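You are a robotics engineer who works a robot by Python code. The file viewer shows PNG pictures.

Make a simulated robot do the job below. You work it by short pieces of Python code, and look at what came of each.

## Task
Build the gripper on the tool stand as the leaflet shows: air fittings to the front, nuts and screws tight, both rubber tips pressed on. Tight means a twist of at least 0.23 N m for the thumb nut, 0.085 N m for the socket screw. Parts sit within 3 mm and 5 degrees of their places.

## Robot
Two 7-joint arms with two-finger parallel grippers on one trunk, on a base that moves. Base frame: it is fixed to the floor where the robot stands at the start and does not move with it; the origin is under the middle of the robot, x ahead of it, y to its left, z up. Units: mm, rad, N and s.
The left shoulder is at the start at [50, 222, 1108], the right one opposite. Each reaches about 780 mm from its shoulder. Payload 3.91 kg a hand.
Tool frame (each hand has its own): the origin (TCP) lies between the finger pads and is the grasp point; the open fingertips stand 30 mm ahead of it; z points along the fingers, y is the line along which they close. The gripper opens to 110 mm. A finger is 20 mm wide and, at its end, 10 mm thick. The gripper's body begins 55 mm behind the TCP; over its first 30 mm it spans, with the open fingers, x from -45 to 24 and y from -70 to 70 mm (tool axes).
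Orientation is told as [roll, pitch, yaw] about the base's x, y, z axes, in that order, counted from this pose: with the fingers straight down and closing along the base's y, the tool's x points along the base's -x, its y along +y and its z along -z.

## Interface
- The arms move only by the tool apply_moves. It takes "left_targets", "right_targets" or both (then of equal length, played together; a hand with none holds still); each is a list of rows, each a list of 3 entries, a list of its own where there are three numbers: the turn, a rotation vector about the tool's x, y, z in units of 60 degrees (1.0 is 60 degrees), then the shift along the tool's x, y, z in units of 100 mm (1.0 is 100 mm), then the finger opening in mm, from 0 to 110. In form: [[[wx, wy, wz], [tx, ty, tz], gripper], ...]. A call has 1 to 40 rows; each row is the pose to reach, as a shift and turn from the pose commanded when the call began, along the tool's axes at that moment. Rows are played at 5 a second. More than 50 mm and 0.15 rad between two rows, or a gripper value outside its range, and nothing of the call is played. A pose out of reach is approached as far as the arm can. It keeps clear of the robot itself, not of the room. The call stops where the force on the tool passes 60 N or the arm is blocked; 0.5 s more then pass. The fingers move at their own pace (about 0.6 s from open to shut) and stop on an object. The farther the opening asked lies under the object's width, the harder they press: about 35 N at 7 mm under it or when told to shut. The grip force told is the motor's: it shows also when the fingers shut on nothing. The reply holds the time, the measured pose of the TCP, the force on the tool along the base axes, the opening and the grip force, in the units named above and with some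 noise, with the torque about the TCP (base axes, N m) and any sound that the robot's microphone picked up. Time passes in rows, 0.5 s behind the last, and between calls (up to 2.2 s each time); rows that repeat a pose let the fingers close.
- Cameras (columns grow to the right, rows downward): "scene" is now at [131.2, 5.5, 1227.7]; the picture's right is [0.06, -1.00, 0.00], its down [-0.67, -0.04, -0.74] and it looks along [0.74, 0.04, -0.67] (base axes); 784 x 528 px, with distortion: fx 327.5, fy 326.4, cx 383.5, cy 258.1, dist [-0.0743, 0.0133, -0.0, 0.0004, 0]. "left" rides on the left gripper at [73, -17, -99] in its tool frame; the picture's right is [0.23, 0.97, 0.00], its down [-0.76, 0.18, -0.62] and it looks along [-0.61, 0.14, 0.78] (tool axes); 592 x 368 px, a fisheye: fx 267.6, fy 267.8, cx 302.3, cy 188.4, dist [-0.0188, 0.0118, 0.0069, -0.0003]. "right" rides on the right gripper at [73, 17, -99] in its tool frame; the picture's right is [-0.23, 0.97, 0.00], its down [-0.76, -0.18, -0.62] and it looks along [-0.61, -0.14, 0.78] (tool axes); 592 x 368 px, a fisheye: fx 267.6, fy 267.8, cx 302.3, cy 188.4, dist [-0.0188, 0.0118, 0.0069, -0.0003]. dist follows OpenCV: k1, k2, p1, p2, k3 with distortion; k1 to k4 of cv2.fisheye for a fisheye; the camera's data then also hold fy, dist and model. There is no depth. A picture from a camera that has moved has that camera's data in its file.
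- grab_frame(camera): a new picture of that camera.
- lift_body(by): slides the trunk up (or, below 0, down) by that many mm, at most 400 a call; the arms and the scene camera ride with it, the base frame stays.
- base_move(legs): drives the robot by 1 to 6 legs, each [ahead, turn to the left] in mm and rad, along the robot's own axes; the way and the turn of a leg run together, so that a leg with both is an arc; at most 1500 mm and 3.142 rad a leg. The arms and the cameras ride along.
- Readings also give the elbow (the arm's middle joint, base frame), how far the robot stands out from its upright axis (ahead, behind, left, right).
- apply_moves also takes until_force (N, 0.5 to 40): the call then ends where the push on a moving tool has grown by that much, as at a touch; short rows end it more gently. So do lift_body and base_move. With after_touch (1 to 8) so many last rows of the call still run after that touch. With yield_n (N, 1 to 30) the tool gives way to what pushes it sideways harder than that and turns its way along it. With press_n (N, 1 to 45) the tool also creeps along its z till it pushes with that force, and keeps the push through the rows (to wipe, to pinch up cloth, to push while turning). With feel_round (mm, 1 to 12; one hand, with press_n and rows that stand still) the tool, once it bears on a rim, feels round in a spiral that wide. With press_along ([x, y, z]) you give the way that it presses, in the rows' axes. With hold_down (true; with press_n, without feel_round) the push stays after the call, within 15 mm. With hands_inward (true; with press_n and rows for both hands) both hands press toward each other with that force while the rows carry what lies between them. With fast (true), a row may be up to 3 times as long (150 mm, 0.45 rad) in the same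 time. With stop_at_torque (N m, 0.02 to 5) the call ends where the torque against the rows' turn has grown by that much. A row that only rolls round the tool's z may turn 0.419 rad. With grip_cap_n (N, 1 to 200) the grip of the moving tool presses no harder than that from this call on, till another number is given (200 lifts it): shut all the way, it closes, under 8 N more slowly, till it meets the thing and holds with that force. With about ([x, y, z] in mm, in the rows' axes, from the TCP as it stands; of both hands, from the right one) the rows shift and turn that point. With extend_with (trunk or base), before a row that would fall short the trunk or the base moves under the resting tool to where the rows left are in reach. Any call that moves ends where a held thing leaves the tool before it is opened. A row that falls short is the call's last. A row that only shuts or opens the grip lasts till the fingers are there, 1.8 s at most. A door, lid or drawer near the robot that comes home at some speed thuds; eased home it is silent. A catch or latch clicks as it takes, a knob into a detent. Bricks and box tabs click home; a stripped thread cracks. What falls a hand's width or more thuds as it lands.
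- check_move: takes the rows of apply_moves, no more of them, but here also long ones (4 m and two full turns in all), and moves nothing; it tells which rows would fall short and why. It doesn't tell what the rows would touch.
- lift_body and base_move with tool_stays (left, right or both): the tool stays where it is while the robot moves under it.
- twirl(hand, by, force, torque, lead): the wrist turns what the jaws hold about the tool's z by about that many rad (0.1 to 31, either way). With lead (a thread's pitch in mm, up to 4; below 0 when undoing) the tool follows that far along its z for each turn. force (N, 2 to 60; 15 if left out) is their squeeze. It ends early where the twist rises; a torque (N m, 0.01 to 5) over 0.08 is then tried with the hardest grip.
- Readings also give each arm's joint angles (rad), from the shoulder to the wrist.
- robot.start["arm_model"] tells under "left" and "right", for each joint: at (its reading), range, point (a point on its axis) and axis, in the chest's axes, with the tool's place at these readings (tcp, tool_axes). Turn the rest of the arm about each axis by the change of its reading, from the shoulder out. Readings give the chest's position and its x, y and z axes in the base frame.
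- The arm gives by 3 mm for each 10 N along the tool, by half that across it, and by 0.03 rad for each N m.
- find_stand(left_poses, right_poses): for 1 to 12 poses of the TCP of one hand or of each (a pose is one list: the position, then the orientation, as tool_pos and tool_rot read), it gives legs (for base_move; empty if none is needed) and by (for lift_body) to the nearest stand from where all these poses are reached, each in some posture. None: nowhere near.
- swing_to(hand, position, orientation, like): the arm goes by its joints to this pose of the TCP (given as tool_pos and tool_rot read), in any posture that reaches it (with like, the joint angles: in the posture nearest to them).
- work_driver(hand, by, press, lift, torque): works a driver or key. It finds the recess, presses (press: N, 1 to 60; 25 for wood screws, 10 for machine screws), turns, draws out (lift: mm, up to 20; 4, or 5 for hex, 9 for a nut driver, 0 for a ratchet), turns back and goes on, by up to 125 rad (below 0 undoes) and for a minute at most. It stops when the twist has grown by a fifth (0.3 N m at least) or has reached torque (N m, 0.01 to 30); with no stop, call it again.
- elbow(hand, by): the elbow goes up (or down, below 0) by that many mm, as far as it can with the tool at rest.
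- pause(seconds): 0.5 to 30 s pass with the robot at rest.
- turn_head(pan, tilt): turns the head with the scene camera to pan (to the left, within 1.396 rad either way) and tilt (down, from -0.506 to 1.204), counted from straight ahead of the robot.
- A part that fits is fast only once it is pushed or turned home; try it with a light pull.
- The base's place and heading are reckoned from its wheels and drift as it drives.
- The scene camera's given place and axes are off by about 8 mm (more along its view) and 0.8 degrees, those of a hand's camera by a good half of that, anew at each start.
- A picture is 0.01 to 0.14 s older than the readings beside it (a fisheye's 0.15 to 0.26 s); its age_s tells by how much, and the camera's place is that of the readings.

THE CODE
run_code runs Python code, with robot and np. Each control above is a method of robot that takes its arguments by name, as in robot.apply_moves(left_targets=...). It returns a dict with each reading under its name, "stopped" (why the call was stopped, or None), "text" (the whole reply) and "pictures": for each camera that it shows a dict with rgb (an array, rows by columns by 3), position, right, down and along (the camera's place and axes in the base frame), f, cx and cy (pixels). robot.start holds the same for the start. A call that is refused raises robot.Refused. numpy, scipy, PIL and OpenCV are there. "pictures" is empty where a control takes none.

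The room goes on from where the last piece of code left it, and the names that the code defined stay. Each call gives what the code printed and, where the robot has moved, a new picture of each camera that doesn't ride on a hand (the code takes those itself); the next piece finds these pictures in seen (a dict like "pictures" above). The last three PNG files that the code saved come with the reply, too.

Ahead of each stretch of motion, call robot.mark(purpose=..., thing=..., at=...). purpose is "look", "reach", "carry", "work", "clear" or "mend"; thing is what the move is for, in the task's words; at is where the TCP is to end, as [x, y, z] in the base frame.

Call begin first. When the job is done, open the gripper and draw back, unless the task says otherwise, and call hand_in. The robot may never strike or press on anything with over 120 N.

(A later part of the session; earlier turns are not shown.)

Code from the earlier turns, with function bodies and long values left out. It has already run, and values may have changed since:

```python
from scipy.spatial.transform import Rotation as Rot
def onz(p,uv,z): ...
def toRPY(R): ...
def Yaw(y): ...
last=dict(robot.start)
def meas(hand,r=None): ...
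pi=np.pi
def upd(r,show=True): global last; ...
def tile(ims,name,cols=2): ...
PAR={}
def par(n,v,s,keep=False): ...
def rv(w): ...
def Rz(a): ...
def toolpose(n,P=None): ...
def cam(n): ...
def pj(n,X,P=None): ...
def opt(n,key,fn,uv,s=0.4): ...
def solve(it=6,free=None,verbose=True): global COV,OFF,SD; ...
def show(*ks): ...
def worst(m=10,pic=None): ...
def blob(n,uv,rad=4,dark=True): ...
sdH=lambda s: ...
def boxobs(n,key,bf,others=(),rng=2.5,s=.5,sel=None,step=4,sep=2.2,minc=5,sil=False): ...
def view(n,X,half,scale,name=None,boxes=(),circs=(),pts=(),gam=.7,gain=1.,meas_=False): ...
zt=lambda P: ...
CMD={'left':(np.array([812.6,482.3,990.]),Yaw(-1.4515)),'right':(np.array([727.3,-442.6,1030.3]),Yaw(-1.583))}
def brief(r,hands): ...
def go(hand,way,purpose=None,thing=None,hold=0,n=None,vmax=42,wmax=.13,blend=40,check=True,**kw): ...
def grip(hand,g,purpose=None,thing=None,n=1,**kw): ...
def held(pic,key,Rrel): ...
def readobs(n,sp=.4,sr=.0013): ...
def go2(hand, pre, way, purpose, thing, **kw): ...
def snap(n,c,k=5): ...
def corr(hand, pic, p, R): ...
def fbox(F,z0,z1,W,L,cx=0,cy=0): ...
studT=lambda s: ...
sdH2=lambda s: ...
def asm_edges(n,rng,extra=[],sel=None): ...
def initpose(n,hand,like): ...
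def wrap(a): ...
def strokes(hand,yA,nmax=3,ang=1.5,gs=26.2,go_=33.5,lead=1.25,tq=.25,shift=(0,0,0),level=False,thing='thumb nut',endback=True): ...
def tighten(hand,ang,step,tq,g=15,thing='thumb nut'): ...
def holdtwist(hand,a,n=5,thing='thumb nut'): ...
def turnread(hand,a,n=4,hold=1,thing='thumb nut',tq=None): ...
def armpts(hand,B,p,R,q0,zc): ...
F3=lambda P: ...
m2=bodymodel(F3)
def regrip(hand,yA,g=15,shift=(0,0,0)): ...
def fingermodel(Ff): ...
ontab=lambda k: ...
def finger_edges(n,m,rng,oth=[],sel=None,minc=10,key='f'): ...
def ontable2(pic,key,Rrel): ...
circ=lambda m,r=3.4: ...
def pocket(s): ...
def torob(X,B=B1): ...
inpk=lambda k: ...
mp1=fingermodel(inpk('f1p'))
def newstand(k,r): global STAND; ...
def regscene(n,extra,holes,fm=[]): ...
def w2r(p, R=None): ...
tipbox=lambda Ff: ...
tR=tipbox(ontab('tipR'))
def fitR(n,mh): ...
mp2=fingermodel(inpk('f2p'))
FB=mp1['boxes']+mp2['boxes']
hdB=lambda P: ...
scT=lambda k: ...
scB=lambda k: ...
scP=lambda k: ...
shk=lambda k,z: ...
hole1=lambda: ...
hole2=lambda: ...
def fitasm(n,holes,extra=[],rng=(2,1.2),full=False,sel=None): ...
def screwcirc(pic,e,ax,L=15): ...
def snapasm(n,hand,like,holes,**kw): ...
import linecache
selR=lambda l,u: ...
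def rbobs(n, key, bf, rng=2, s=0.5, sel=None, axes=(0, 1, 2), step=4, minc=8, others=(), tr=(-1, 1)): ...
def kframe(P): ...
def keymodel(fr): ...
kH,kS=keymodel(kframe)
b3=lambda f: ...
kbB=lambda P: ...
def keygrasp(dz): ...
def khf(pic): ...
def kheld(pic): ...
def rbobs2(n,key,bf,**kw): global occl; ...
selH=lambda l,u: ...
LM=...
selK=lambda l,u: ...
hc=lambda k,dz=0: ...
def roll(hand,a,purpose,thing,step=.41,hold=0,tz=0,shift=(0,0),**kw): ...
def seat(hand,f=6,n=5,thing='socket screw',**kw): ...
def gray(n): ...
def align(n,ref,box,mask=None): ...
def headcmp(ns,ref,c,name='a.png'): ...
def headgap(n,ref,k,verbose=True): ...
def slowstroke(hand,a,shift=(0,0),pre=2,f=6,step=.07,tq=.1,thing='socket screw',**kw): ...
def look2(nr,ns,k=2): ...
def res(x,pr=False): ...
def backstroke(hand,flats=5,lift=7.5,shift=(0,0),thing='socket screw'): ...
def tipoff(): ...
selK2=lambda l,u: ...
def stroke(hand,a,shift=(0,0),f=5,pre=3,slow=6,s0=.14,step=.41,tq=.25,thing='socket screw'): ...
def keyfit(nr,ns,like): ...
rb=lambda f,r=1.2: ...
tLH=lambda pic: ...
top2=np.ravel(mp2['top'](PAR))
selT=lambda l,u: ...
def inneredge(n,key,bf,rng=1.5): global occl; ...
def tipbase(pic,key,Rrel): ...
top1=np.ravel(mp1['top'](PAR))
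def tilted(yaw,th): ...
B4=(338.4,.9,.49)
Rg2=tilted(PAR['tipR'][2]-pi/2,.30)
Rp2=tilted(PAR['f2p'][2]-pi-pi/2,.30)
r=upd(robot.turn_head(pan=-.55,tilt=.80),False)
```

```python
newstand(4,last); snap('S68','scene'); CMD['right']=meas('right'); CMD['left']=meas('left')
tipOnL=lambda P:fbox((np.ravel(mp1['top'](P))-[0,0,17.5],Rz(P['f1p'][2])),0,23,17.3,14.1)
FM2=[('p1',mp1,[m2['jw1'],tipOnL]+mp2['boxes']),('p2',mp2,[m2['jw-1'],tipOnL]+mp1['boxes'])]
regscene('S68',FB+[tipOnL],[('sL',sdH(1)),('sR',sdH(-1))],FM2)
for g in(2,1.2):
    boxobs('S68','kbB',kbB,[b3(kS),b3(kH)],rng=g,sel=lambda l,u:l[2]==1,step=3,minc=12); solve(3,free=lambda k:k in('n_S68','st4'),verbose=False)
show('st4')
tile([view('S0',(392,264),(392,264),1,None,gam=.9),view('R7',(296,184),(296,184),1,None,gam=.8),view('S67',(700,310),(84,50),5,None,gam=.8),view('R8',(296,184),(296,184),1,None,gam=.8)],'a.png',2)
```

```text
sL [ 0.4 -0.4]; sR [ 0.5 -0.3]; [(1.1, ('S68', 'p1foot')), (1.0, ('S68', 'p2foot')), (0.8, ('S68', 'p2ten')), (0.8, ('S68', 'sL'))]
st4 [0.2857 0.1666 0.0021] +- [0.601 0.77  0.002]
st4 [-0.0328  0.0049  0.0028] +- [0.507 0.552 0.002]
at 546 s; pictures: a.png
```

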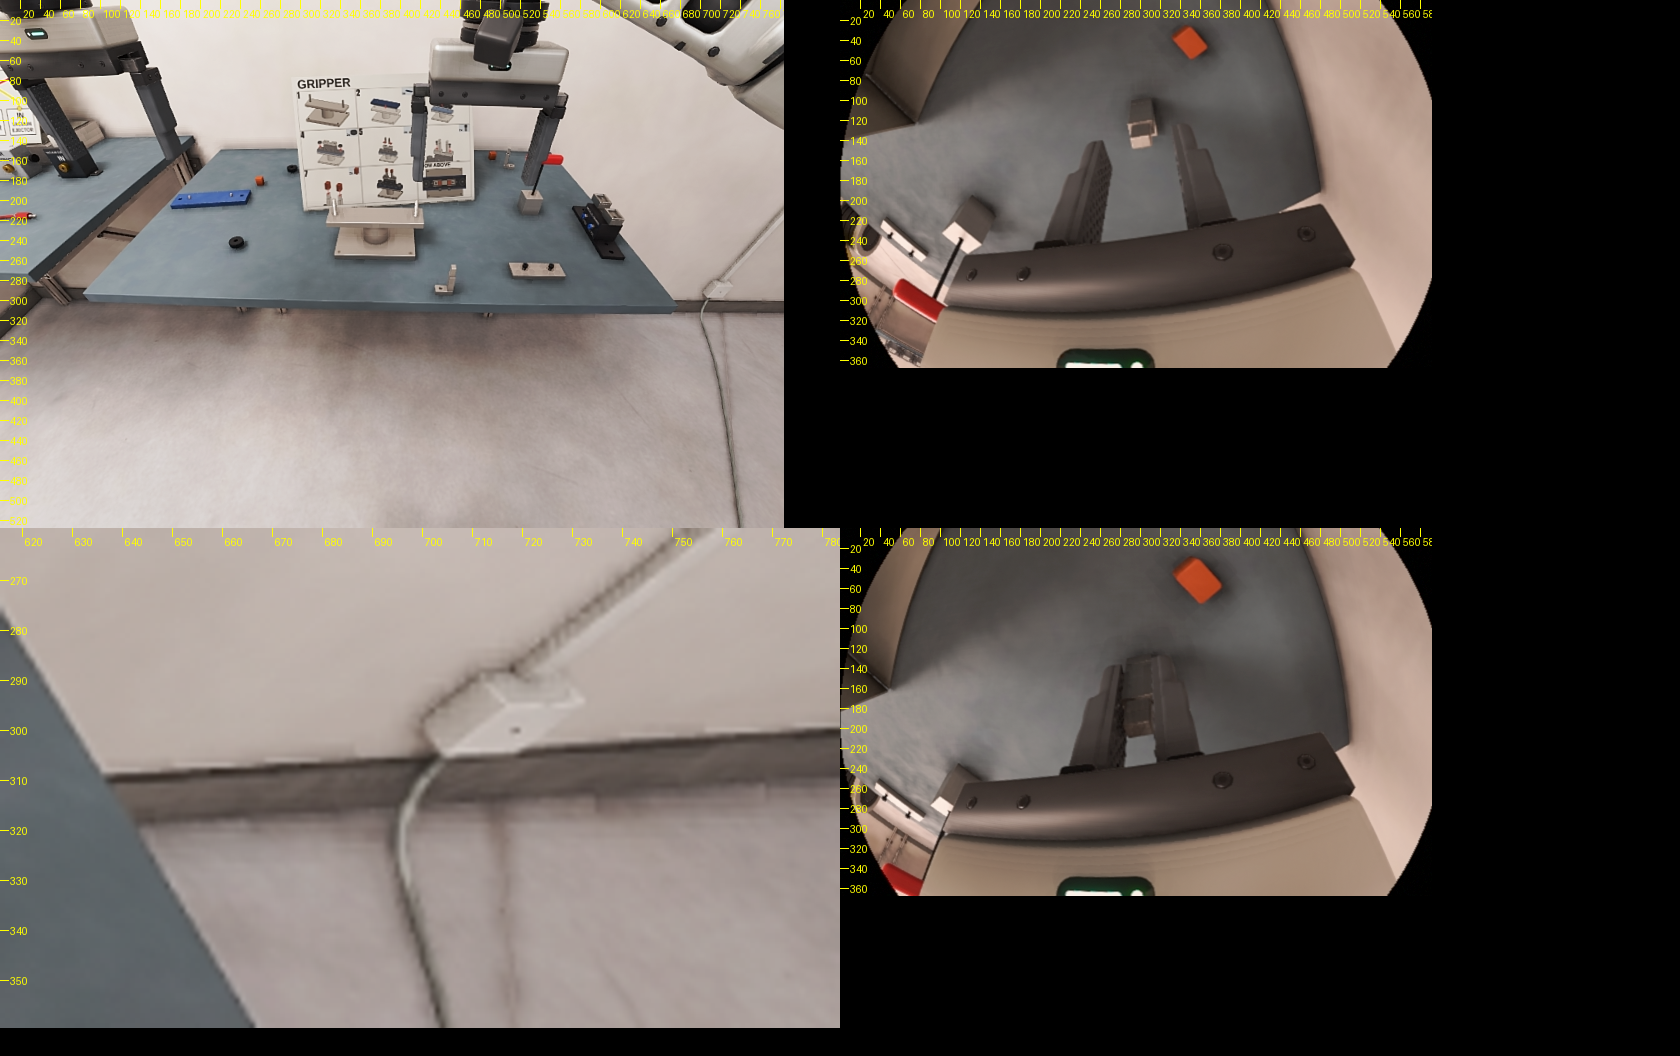

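```python
print(onz(cam('S67'),np.array([[646,318.7],[690,315.7],[730,313],[778,310.3]]),0).round(0))
print(onz(cam('R7'),np.array([[481,190.],[470,100],[448,30]]),798).round(0))
tile([view('S0',(80,290),(50,35),8,None,gam=.8),view('S0',(730,305),(50,35),8,None,gam=.8),view('S68',(600,70),(50,45),8,None,gam=.8,boxes=[(meas('right')[0]+meas('right')[1]@[85,19,-114],meas('right')[1],np.array([25,25,25.]))]),view('S64',(285,265),(50,45),8,None,gam=.8,boxes=[(toolpose('L32')[0]+toolpose('L32')[1]@[85,-19,-114],toolpose('L32')[1],np.array([25,25,25.]))])],'a.png',2)
```

```text
[[ 1185. -1249.     0.]
 [ 1191. -1485.     0.]
 [ 1197. -1708.     0.]
 [ 1202. -1981.     0.]]
[[1173. -468.  798.]
 [1177. -353.  798.]
 [1175. -287.  798.]]
at 546 s; pictures: a.png
```

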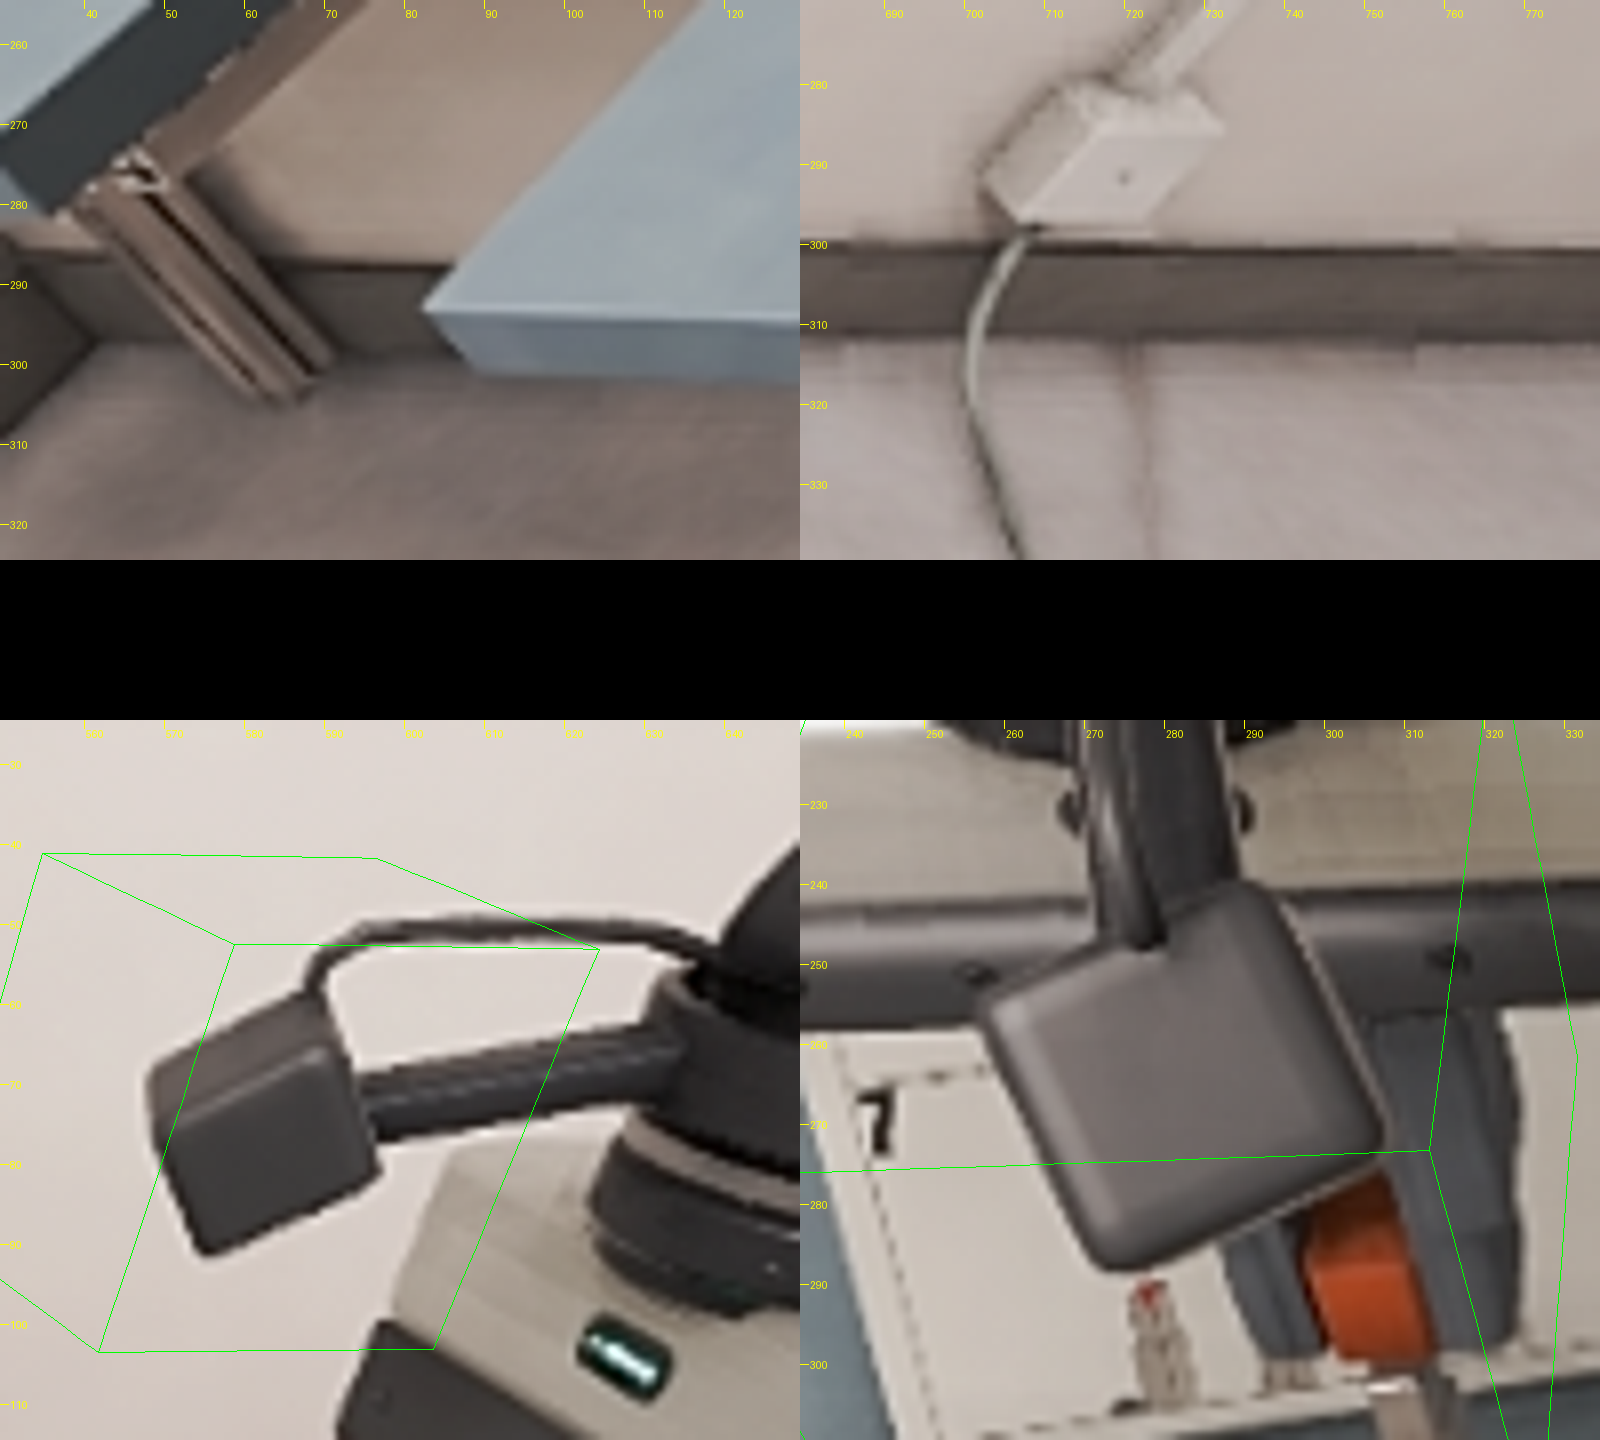

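```python
TH=.38
def graspR(dz): R=tilted(PAR['tipR'][2]-pi/2,TH); return np.r_[PAR['tipR'][:2],zt(PAR)+15+dz]-23*R[:,2],R
t,Rg_=w2r(*graspR(27)); print(t)
r=go('right',[([940,-305,990],tilted(-2.3,.2),36),(t+[-22,-8,50],Rg_,36),(t+[0,0,22],Rg_,34),(t,Rg_,34)],'reach','rubber tip',hold=2,blend=25,vmax=36)
if r:
    snap('R54','right'); readobs('R54',1.2,.0015)
    tile([view('R54',(296,184),(296,184),2,None,[tR],gam=.7),view('R54',np.r_[PAR['tipR'][:2],810],(26,26),14,None,[tR],gam=.7)],'a.png')
```

```text
[1088.22 -265.82  861.03]
t=549.4 stopped=None
 right p=[1087.7 -266.4  860.4] rpy=[-0.003, 0.381, -2.937] dev=[-0.52 -0.58 -0.63] drot=[ 3. -0. -3.] F=[0.3, -1.3, -0.9] T=[-0.01, -0.03, -0.04] w=33.8 grip=0.1 q=[ 1.44  1.13 -1.62  0.9  -1.52  1.02  0.06] 
 chest z 1104.6 ["right joints allow a turn about the tool's z of: [2.967, -2.967]", 'stops so far: 1']
at 549 s; pictures: scene
```

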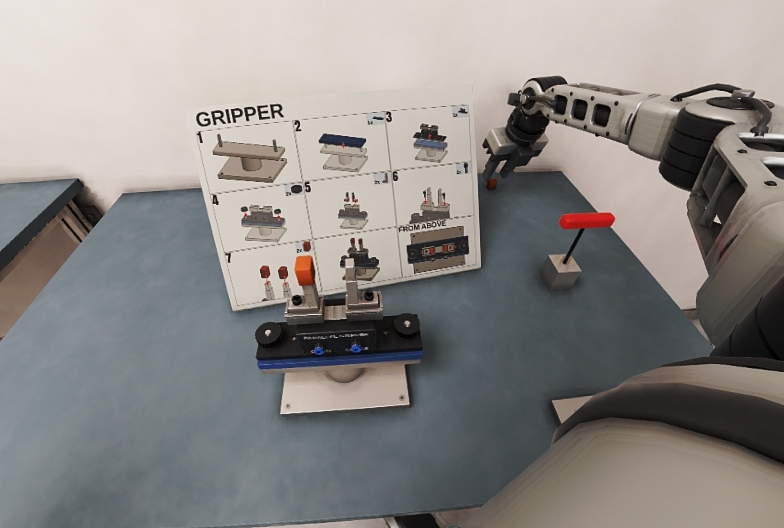

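```python
im0=view('R54',np.r_[PAR['tipR'][:2],810],(60,60),6,None,[tR],gam=.7)
for g in(4,2.5,1.3):
    rbobs2('R54','tipR',rb(tR),rng=g,step=3,minc=8); solve(3,verbose=False)
worst(3,['R54']); show('tipR','tp_d')
t_,R_=toolpose('R54'); print('tip base in tool',R_.T@(np.r_[PAR['tipR'][:2],zt(PAR)]-t_),t_,'want',graspR(27)[0],1000*Rot.from_matrix(graspR(0)[1]@R_.T).as_rotvec())
tile([im0,view('R54',np.r_[PAR['tipR'][:2],810],(26,26),14,None,[tR],gam=.7,meas_=True)],'a.png')
```

```text
[(0.8, ('R54', 'tipR')), (0.8, ('R54', 'read'))]
tipR [1097.649 -262.08    -1.363] +- [0.475 0.425 0.007]
tp_d [17.334 14.016 23.975] +- [0.142 0.08  0.33 ]
tip base in tool [-12.11  -0.12  61.35] [1086.38 -264.8   859.08] want [1089.3  -263.84  860.99] [-3.58  0.5  -0.9 ]
at 549 s; pictures: a.png
```

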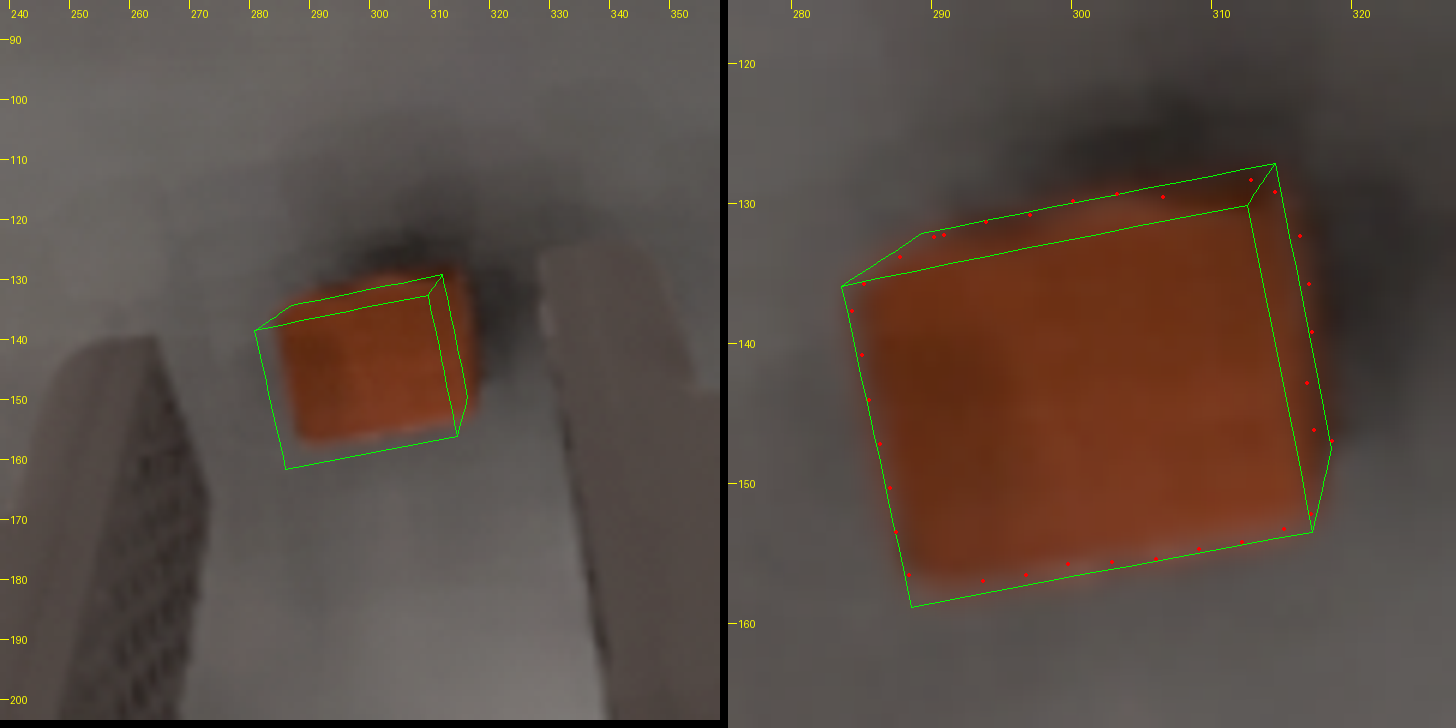

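```python
p,R=corr('right','R54',*graspR(0)); p0,Ra=CMD['right']; print(p-p0)
p=p0+(p-p0)*[.85,.75,1]
go('right',[(p+[0,0,14],R,30),(p,R,27)],'reach','rubber tip',vmax=14,blend=6,hold=1)
r=grip('right',7,'reach','rubber tip',n=2)
snap('R55','right'); initpose('R55','right','R54'); readobs('R55',1.2,.0015)
t_,R_=toolpose('R55'); e=R_.T@(np.r_[PAR['tipR'][:2],zt(PAR)]-t_); print('tip base in tool',e)
RrelR=tilted(0,TH).T      # tip frame: x along the short side here
Rrel2=RrelR@Rz(pi/2)
dR=Rot.from_matrix(R_.T@Rz(PAR['tipR'][2])@Rrel2.T).as_rotvec(); print(dR)
par('tRh',[e[0],0,e[2],0,dR[1],0],np.array([1,.3,.8,.006,.005,.01]))
tRH=lambda pic:tipbox(held(pic,'tRh',Rrel2))
for g in(2.5,1.3):
    rbobs2('R55','tRh',rb(tRH('R55')),rng=g,step=2.5,axes=(0,),minc=6,tr=(-.7,.6)); solve(3,free=lambda k:k=='tRh',verbose=False)
show('tRh')
view('R55',(300,155),(40,40),10,'a.png',[tRH('R55')],gam=.6,meas_=True)
```

```text
[  2.92   0.96 -25.09]
t=550.9 stopped=None
 right p=[1089.7 -265.6  835.9] rpy=[0.0, 0.382, -2.935] dev=[-1.   -0.5  -0.04] drot=[ 4. -2. -1.] F=[0.5, -0.9, -0.5] T=[0.04, 0.0, -0.01] w=27.7 grip=0.2 q=[ 1.38  1.09 -1.62  0.84 -1.5   0.97  0.03] 
 chest z 1104.6 ["right joints allow a turn about the tool's z of: [2.967, -2.967]", 'stops so far: 1']
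t=551.7 stopped=None
 right p=[1089.7 -265.7  835.9] rpy=[0.0, 0.382, -2.935] dev=[-1.   -0.6  -0.04] drot=[ 4. -2. -1.] F=[0.4, 0.1, 0.6] T=[-0.01, 0.01, -0.02] w=17.6 grip=35.3 q=[ 1.38  1.09 -1.62  0.84 -1.5   0.97  0.03] 
 chest z 1104.6 ["right joints allow a turn about the tool's z of: [2.967, -2.967]", 'stops so far: 1']
tip base in tool [-4.98 -0.03 37.82]
[-0. -0.  0.]
tRh [-5.993  0.    37.425  0.001 -0.002 -0.002] +- [0.369 0.3   0.631 0.006 0.004 0.009]
at 552 s; pictures: scene, a.png
```

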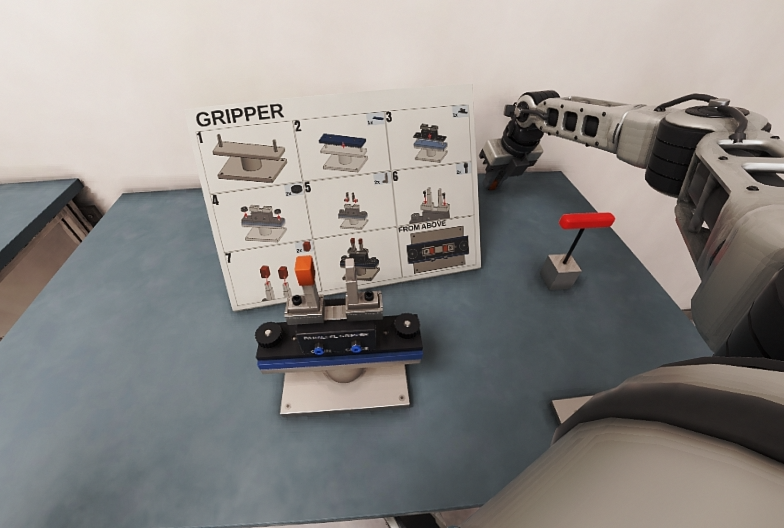

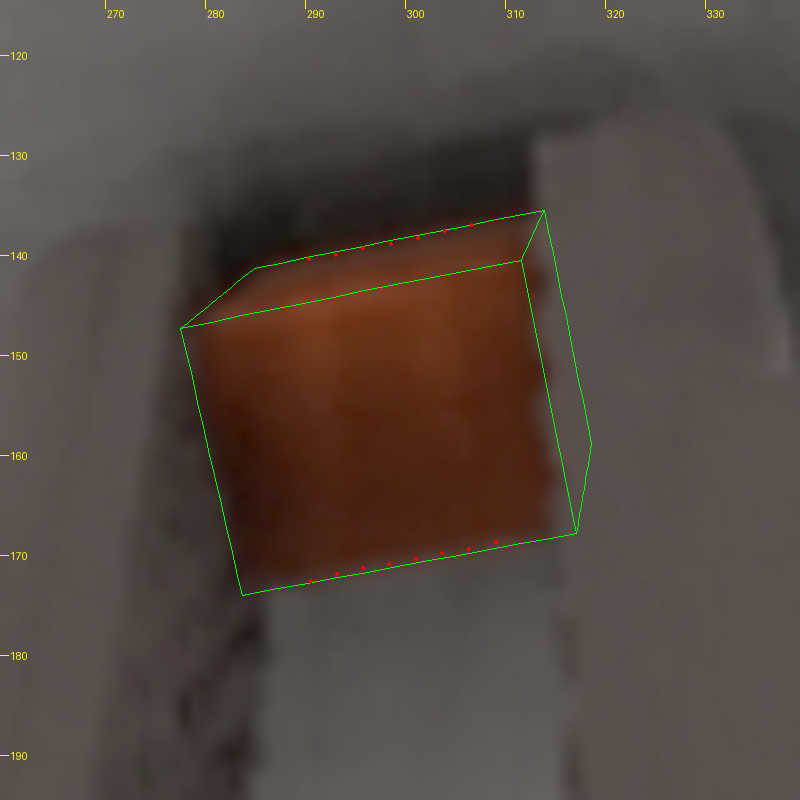

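```python
top2=np.ravel(mp2['top'](PAR)); psi=PAR['f2p'][2]-pi
Rp=Rz(psi)@Rrel2.T@rv(-PAR['tRh'][3:]); t,Rp_=w2r(top2+[0,0,11]-Rp@PAR['tRh'][:3],Rp); print(t,toRPY(Rp_))
p0,Ra=CMD['right']
r=go('right',[(p0+[-6,-3,45],Ra,7),([950,-320,1005],tilted(-2.55,TH),7),([810,-270,1065],tilted(-2.0,TH),7),(t+[14,-70,32],tilted(-1.6,TH),7),(t+[0,0,24],Rp_,7),(t,Rp_,7)],'carry','rubber tip',hold=2,blend=28,vmax=38)
if r:
    snap('R56','right'); readobs('R56',1.2,.0015); snap('S69','scene'); PAR['n_S69']=PAR['n_S68'].copy()
    tile([view('R56',(300,140),(120,130),4,None,mp2['boxes']+[tRH('R56'),tipOnL],pts=[f(PAR) for _,f,_ in LM],gam=.6),view('S69',top2,(40,40),11,None,mp2['boxes']+[tRH('R56')],gam=.7)],'a.png',2)
```

```text
[ 669.5    31.3  1052.17] [-0.    0.38 -1.56]
t=556.6 stopped=None
 right p=[ 667.9   30.8 1054.3] rpy=[0.005, 0.379, -1.557] dev=[-1.6  -0.5   2.13] drot=[-3. -5. -1.] F=[-0.6, -0.5, -0.2] T=[-0.02, 0.0, 0.02] w=17.6 grip=34.9 q=[ 1.89  1.02 -1.34  2.37 -1.21  1.43  0.32] 
 chest z 1100.3 ["right joints allow a turn about the tool's z of: [2.793, -3.316]", 'stops so far: 1']
at 557 s; pictures: scene, a.png
```

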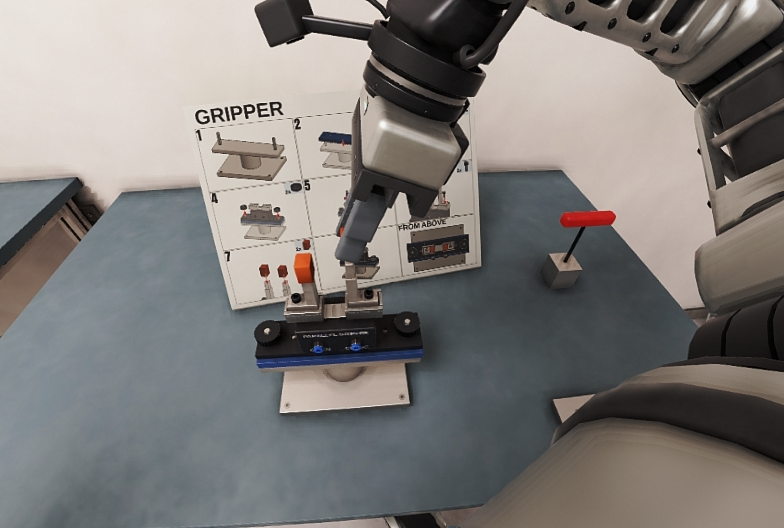

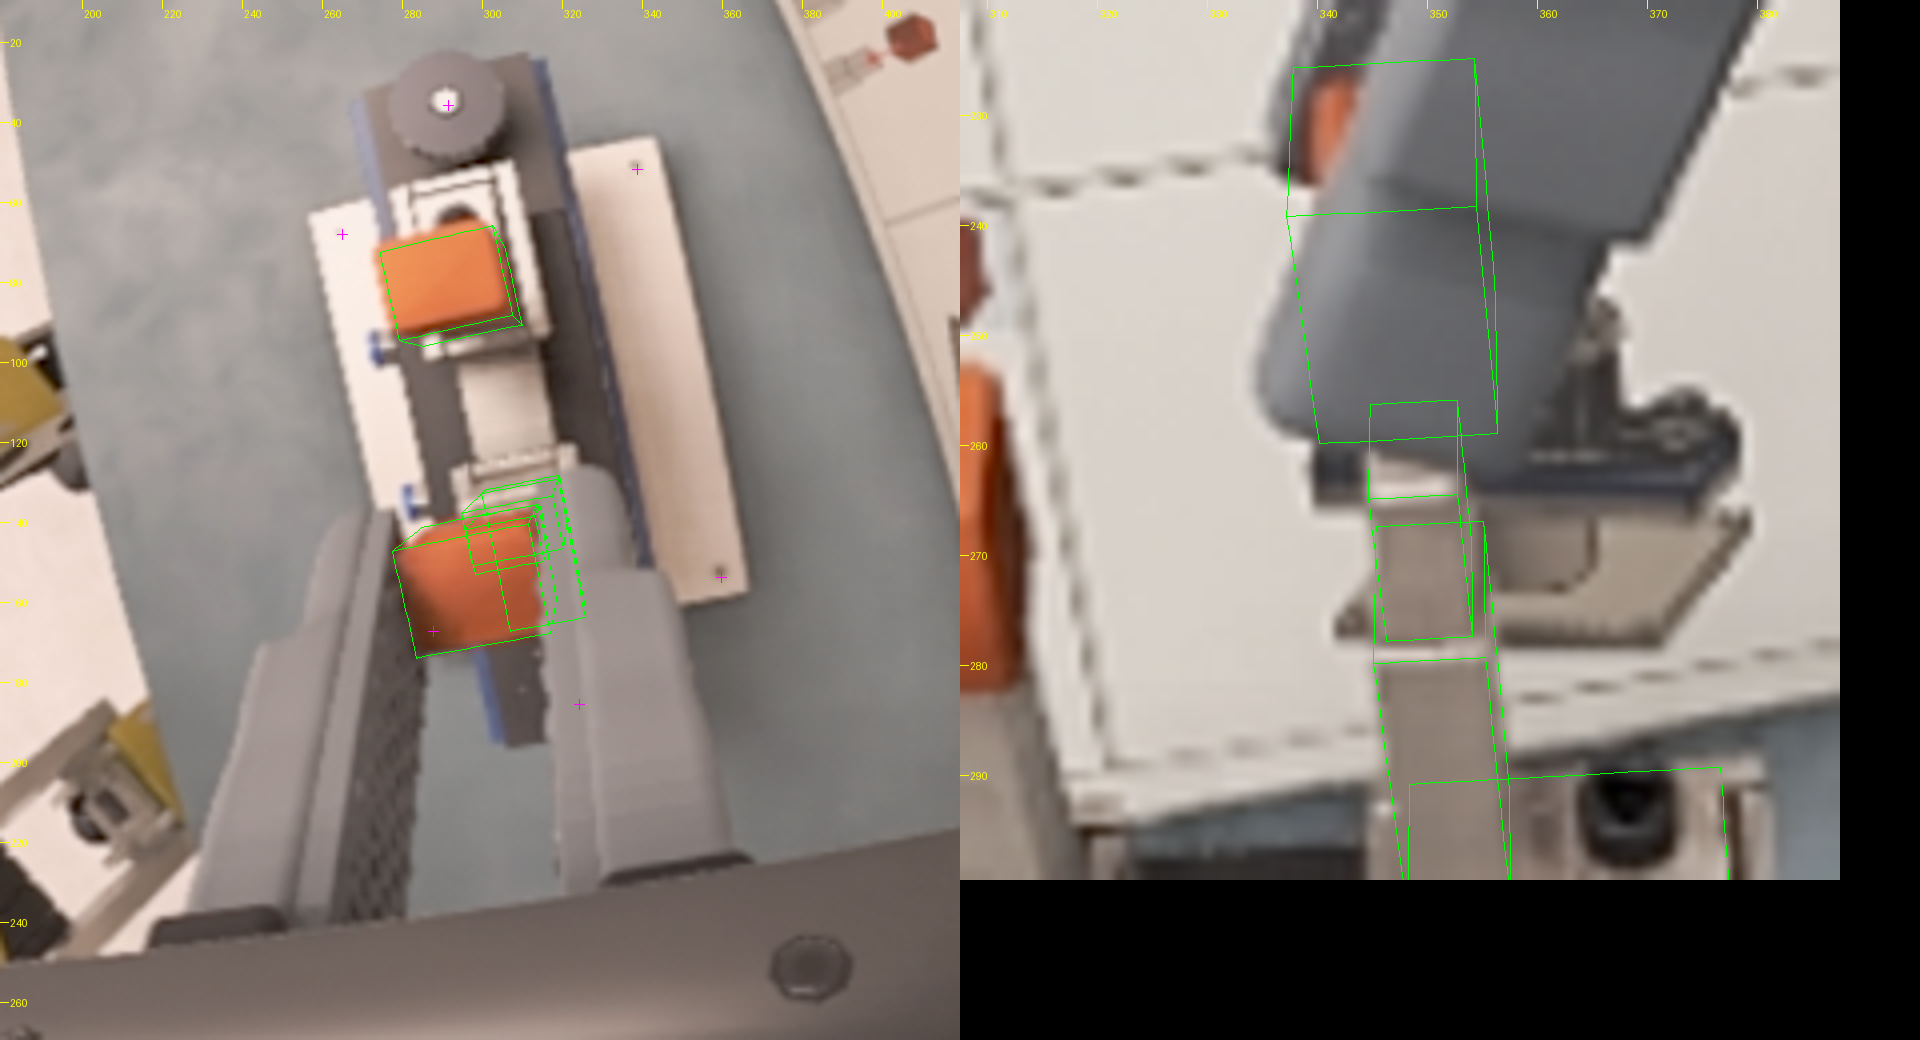

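```python
par('tLp',[0,0,0],np.array([.3,.3,.6]))
tipOnL=lambda P:fbox((np.ravel(mp1['top'](P))-[0,0,17.5]+P['tLp'],Rz(P['f1p'][2])),0,P['tp_d'][2],P['tp_d'][0],P['tp_d'][1])
def fitR(n,full=False):
    fr=None if full else (lambda k:k=='n_'+n)
    for key,fn,rad in [('stL',studT(1),7),('sL2',sdH2(1),3.5),('sR2',sdH2(-1),3.5)]:
        u=pj(n,fn(PAR))[0]; v=blob(n,u,rad,key[:2]!='st'); print(key,(v-u).round(1),end='; '); opt(n,key,fn,v,.4); solve(2,free=lambda k:k=='n_'+n,verbose=False)
    S=lambda l,u: not(u[1]>124 and 255<u[0]<352)
    for g in(2,1.2):
        asm_edges(n,g,FB+[tipOnL],sel=S); rbobs2(n,'tipOnL',rb(tipOnL),rng=g,step=3,minc=8)
        if full: rbobs2(n,'tRh',rb(tRH(n)),rng=g,step=2.5,axes=(0,),minc=6,tr=(-.5,.6))
        solve(3,free=fr,verbose=False)
    worst(5,[n])
    b,Rb=held(n,'tRh',Rrel2)(PAR); d=np.ravel(mp2['top'](PAR))-b; print('tenon - tip',d,'rot',1000*Rot.from_matrix(Rz(PAR['f2p'][2]-pi)@Rb.T).as_rotvec(),toolpose(n)[0]); return d
d=fitR('R56',True); show('tRh','tLp','tp_d')
view('R56',(305,105),(65,80),6,'a.png',[tRH('R56'),tipOnL,m2['jw1'],m2['jw-1']],gam=.7,meas_=True)
```

```text
stL [-0.7 -1.2]; sL2 [-0.  -0.3]; sR2 [-0.1 -0.3]; [(1.1, ('R56', 'read')), (0.9, ('R56', 'tRh')), (0.7, ('R56', 'tipOnL')), (0.6, ('R56', 'stL')), (0.5, ('R56', 'sR2'))]
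tenon - tip [  1.01   2.25 -11.88] rot [2.93 2.07 0.16] [ 667.94   30.26 1053.12]
tRh [-6.05  -0.001 37.424  0.    -0.002 -0.001] +- [0.39  0.3   0.636 0.006 0.004 0.009]
tLp [-0.072  0.023 -0.054] +- [0.234 0.179 0.552]
tp_d [17.334 13.994 23.985] +- [0.14  0.075 0.323]
at 557 s; pictures: a.png
```

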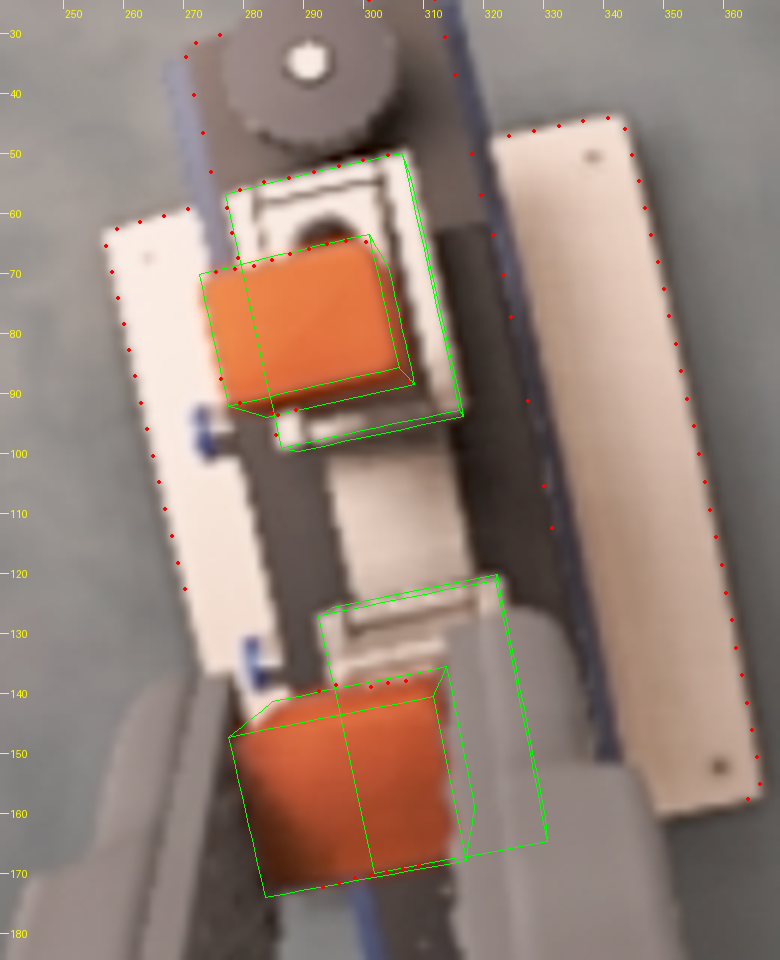

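```python
p0,Ra=CMD['right']
go('right',[(p0+[d[0]*.6,d[1]*.8,-8.5],rv(np.array([.002,.001,0]))@Ra,7)],'carry','rubber tip',n=3,hold=2)
snap('R57','right'); initpose('R57','right','R56'); readobs('R57',1.2,.0015); d=fitR('R57')
view('R57',(305,105),(65,80),5,'a.png',[tRH('R57'),tipOnL,m2['jw1'],m2['jw-1']],gam=.7,meas_=True)
```

```text
t=557.7 stopped=None
 right p=[ 668.9   33.1 1044.8] rpy=[0.005, 0.379, -1.555] dev=[-1.21  0.    1.13] drot=[-5. -6.  1.] F=[-0.2, 0.6, -0.3] T=[0.0, -0.01, 0.01] w=17.6 grip=35.2 q=[ 1.87  1.01 -1.36  2.38 -1.24  1.41  0.33] 
 chest z 1100.3 ["right joints allow a turn about the tool's z of: [2.793, -3.316]", 'stops so far: 1']
stL [0.7 0.7]; sL2 [ 0.  -0.1]; sR2 [0. 0.]; [(0.8, ('R57', 'stL')), (0.8, ('R57', 'tipOnL')), (0.8, ('R57', 'read')), (0.6, ('R57', 'bdB')), (0.3, ('R57', 'jw1'))]
tenon - tip [ 0.28 -0.41 -2.95] rot [ 1.49  2.81 -0.51] [ 668.65   32.87 1044.18]
at 558 s; pictures: scene, a.png
```

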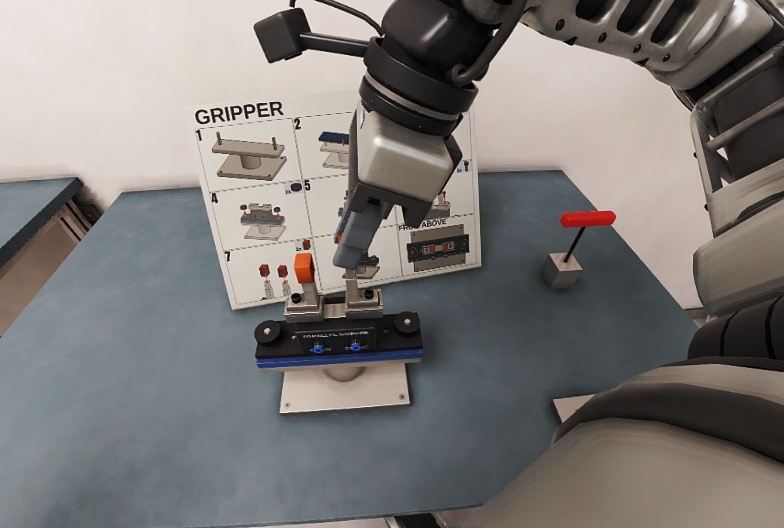

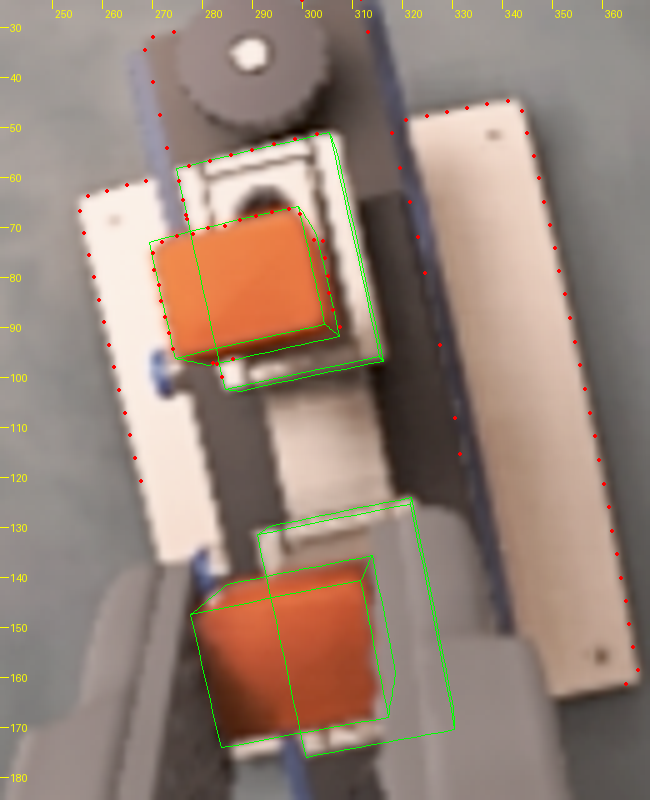

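```python
p0,Ra=CMD['right']; z0=meas('right')[0][2]
r=go('right',[(p0+[0,-.2,-13],Ra,7)],'carry','rubber tip',vmax=2.5,until_force=6)
z1=meas('right')[0][2]; print('sank',z0-z1)
if z0-z1>6.5:
    pa=meas('right')[1].T@np.array([0,0,-1.])
    robot.mark(purpose='work',thing='rubber tip',at=[669.,33.,float(z0-20.5)])
    r=upd(robot.apply_moves(right_targets=[[[0,0,0],[0,0,0],7.]]*7,press_n=25,press_along=[float(x) for x in pa]),False); brief(r,['right']); print('sank',z0-meas('right')[0][2])
snap('R58','right'); initpose('R58','right','R57'); readobs('R58',1.2,.0015); snap('S70','scene'); PAR['n_S70']=PAR['n_S68'].copy()
tile([view('R58',(305,120),(65,70),5,None,[tRH('R58'),tipOnL],gam=.7),view('S70',top2+[0,15,-10],(45,35),10,None,mp2['boxes'],gam=.7)],'a.png',2)
```

```text
t=559.5 stopped=None
 right p=[ 668.4   33.1 1031.6] rpy=[-0.002, 0.383, -1.559] dev=[-1.71  0.2   0.93] drot=[-1.  0. -0.] F=[2.2, -0.8, 1.9] T=[0.0, -0.06, 0.01] w=17.6 grip=35.1 q=[ 1.84  1.03 -1.37  2.4  -1.28  1.39  0.33] 
 chest z 1100.3 ["right joints allow a turn about the tool's z of: [2.618, -3.316]", 'stops so far: 1']
sank 13.200000000000045
t=561.1 stopped=None
 right p=[ 668.5   32.8 1025.8] rpy=[0.007, 0.399, -1.556] dev=[-1.61 -0.1  -4.87] drot=[15. -8. -1.] F=[1.3, -3.3, 27.0] T=[0.06, -0.02, 0.0] w=17.6 grip=34.9 q=[ 1.81  1.04 -1.38  2.42 -1.32  1.36  0.33] 
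 chest z 1100.9 ["right joints allow a turn about the tool's z of: [2.618, -3.316]", 'heard: snap', 'stops so far: 1']
sank 19.0
at 561 s; pictures: scene, a.png
```

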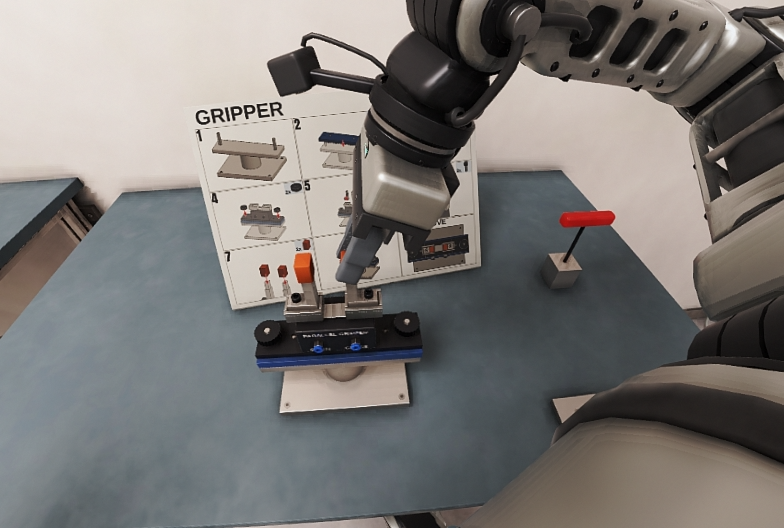

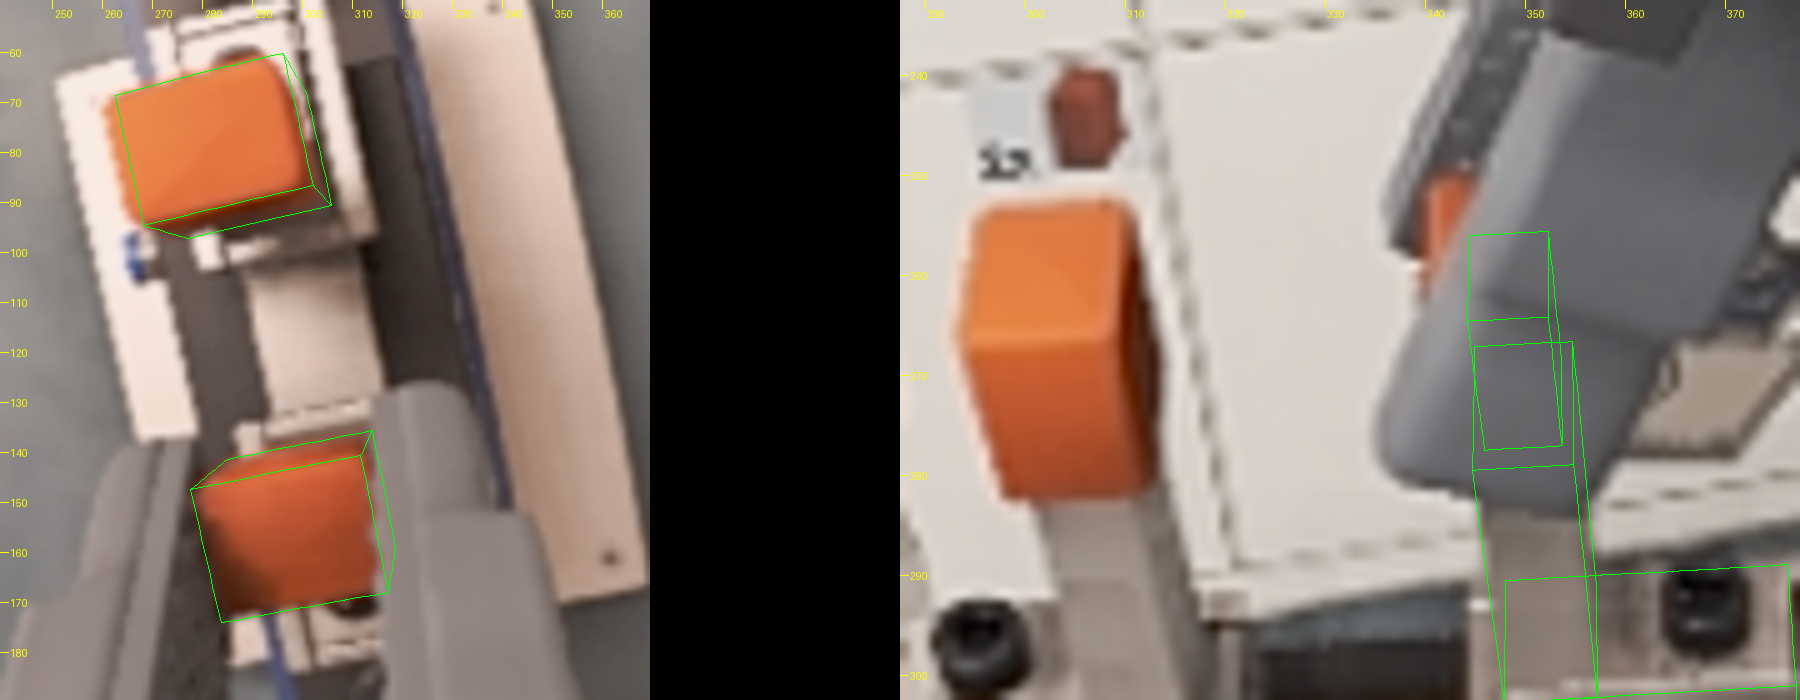

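```python
p0,Ra=meas('right'); Rc=CMD['right'][1]; CMD['right']=(p0+[1.0,0,-7.0],Rc); q=p0+[.6,0,-.6]
r=go2('right',[(q+[0,0,-2],Rc,7),(q,Rc,28),(q,Rc,32)],[(q+[0,-2,48],Rc,32),([700,-60,1095],Rc,36),([760,-190,1095],tilted(-1.6,.2),40)],'clear','rubber tip',blend=22,vmax=38,wmax=.1)
snap('S71','scene'); PAR['n_S71']=PAR['n_S68'].copy()
view('S71',top1/2+top2/2+[0,0,-50],(100,75),8,'a.png',gam=.7)
```

```text
t=564.8 stopped=None
 right p=[ 758.5 -192.  1088.5] rpy=[0.001, 0.202, -1.599] dev=[-1.5 -2.  -6.5] drot=[ 2. -1.  1.] F=[-0.2, 0.3, -0.2] T=[0.0, 0.0, 0.01] w=39.2 grip=0.0 q=[ 1.83  1.61 -1.15  2.1  -1.09  1.97 -0.4 ] 
 chest z 1101.0 ["right joints allow a turn about the tool's z of: [3.316, -2.618]", 'stops so far: 1']
at 565 s; pictures: scene, a.png
```

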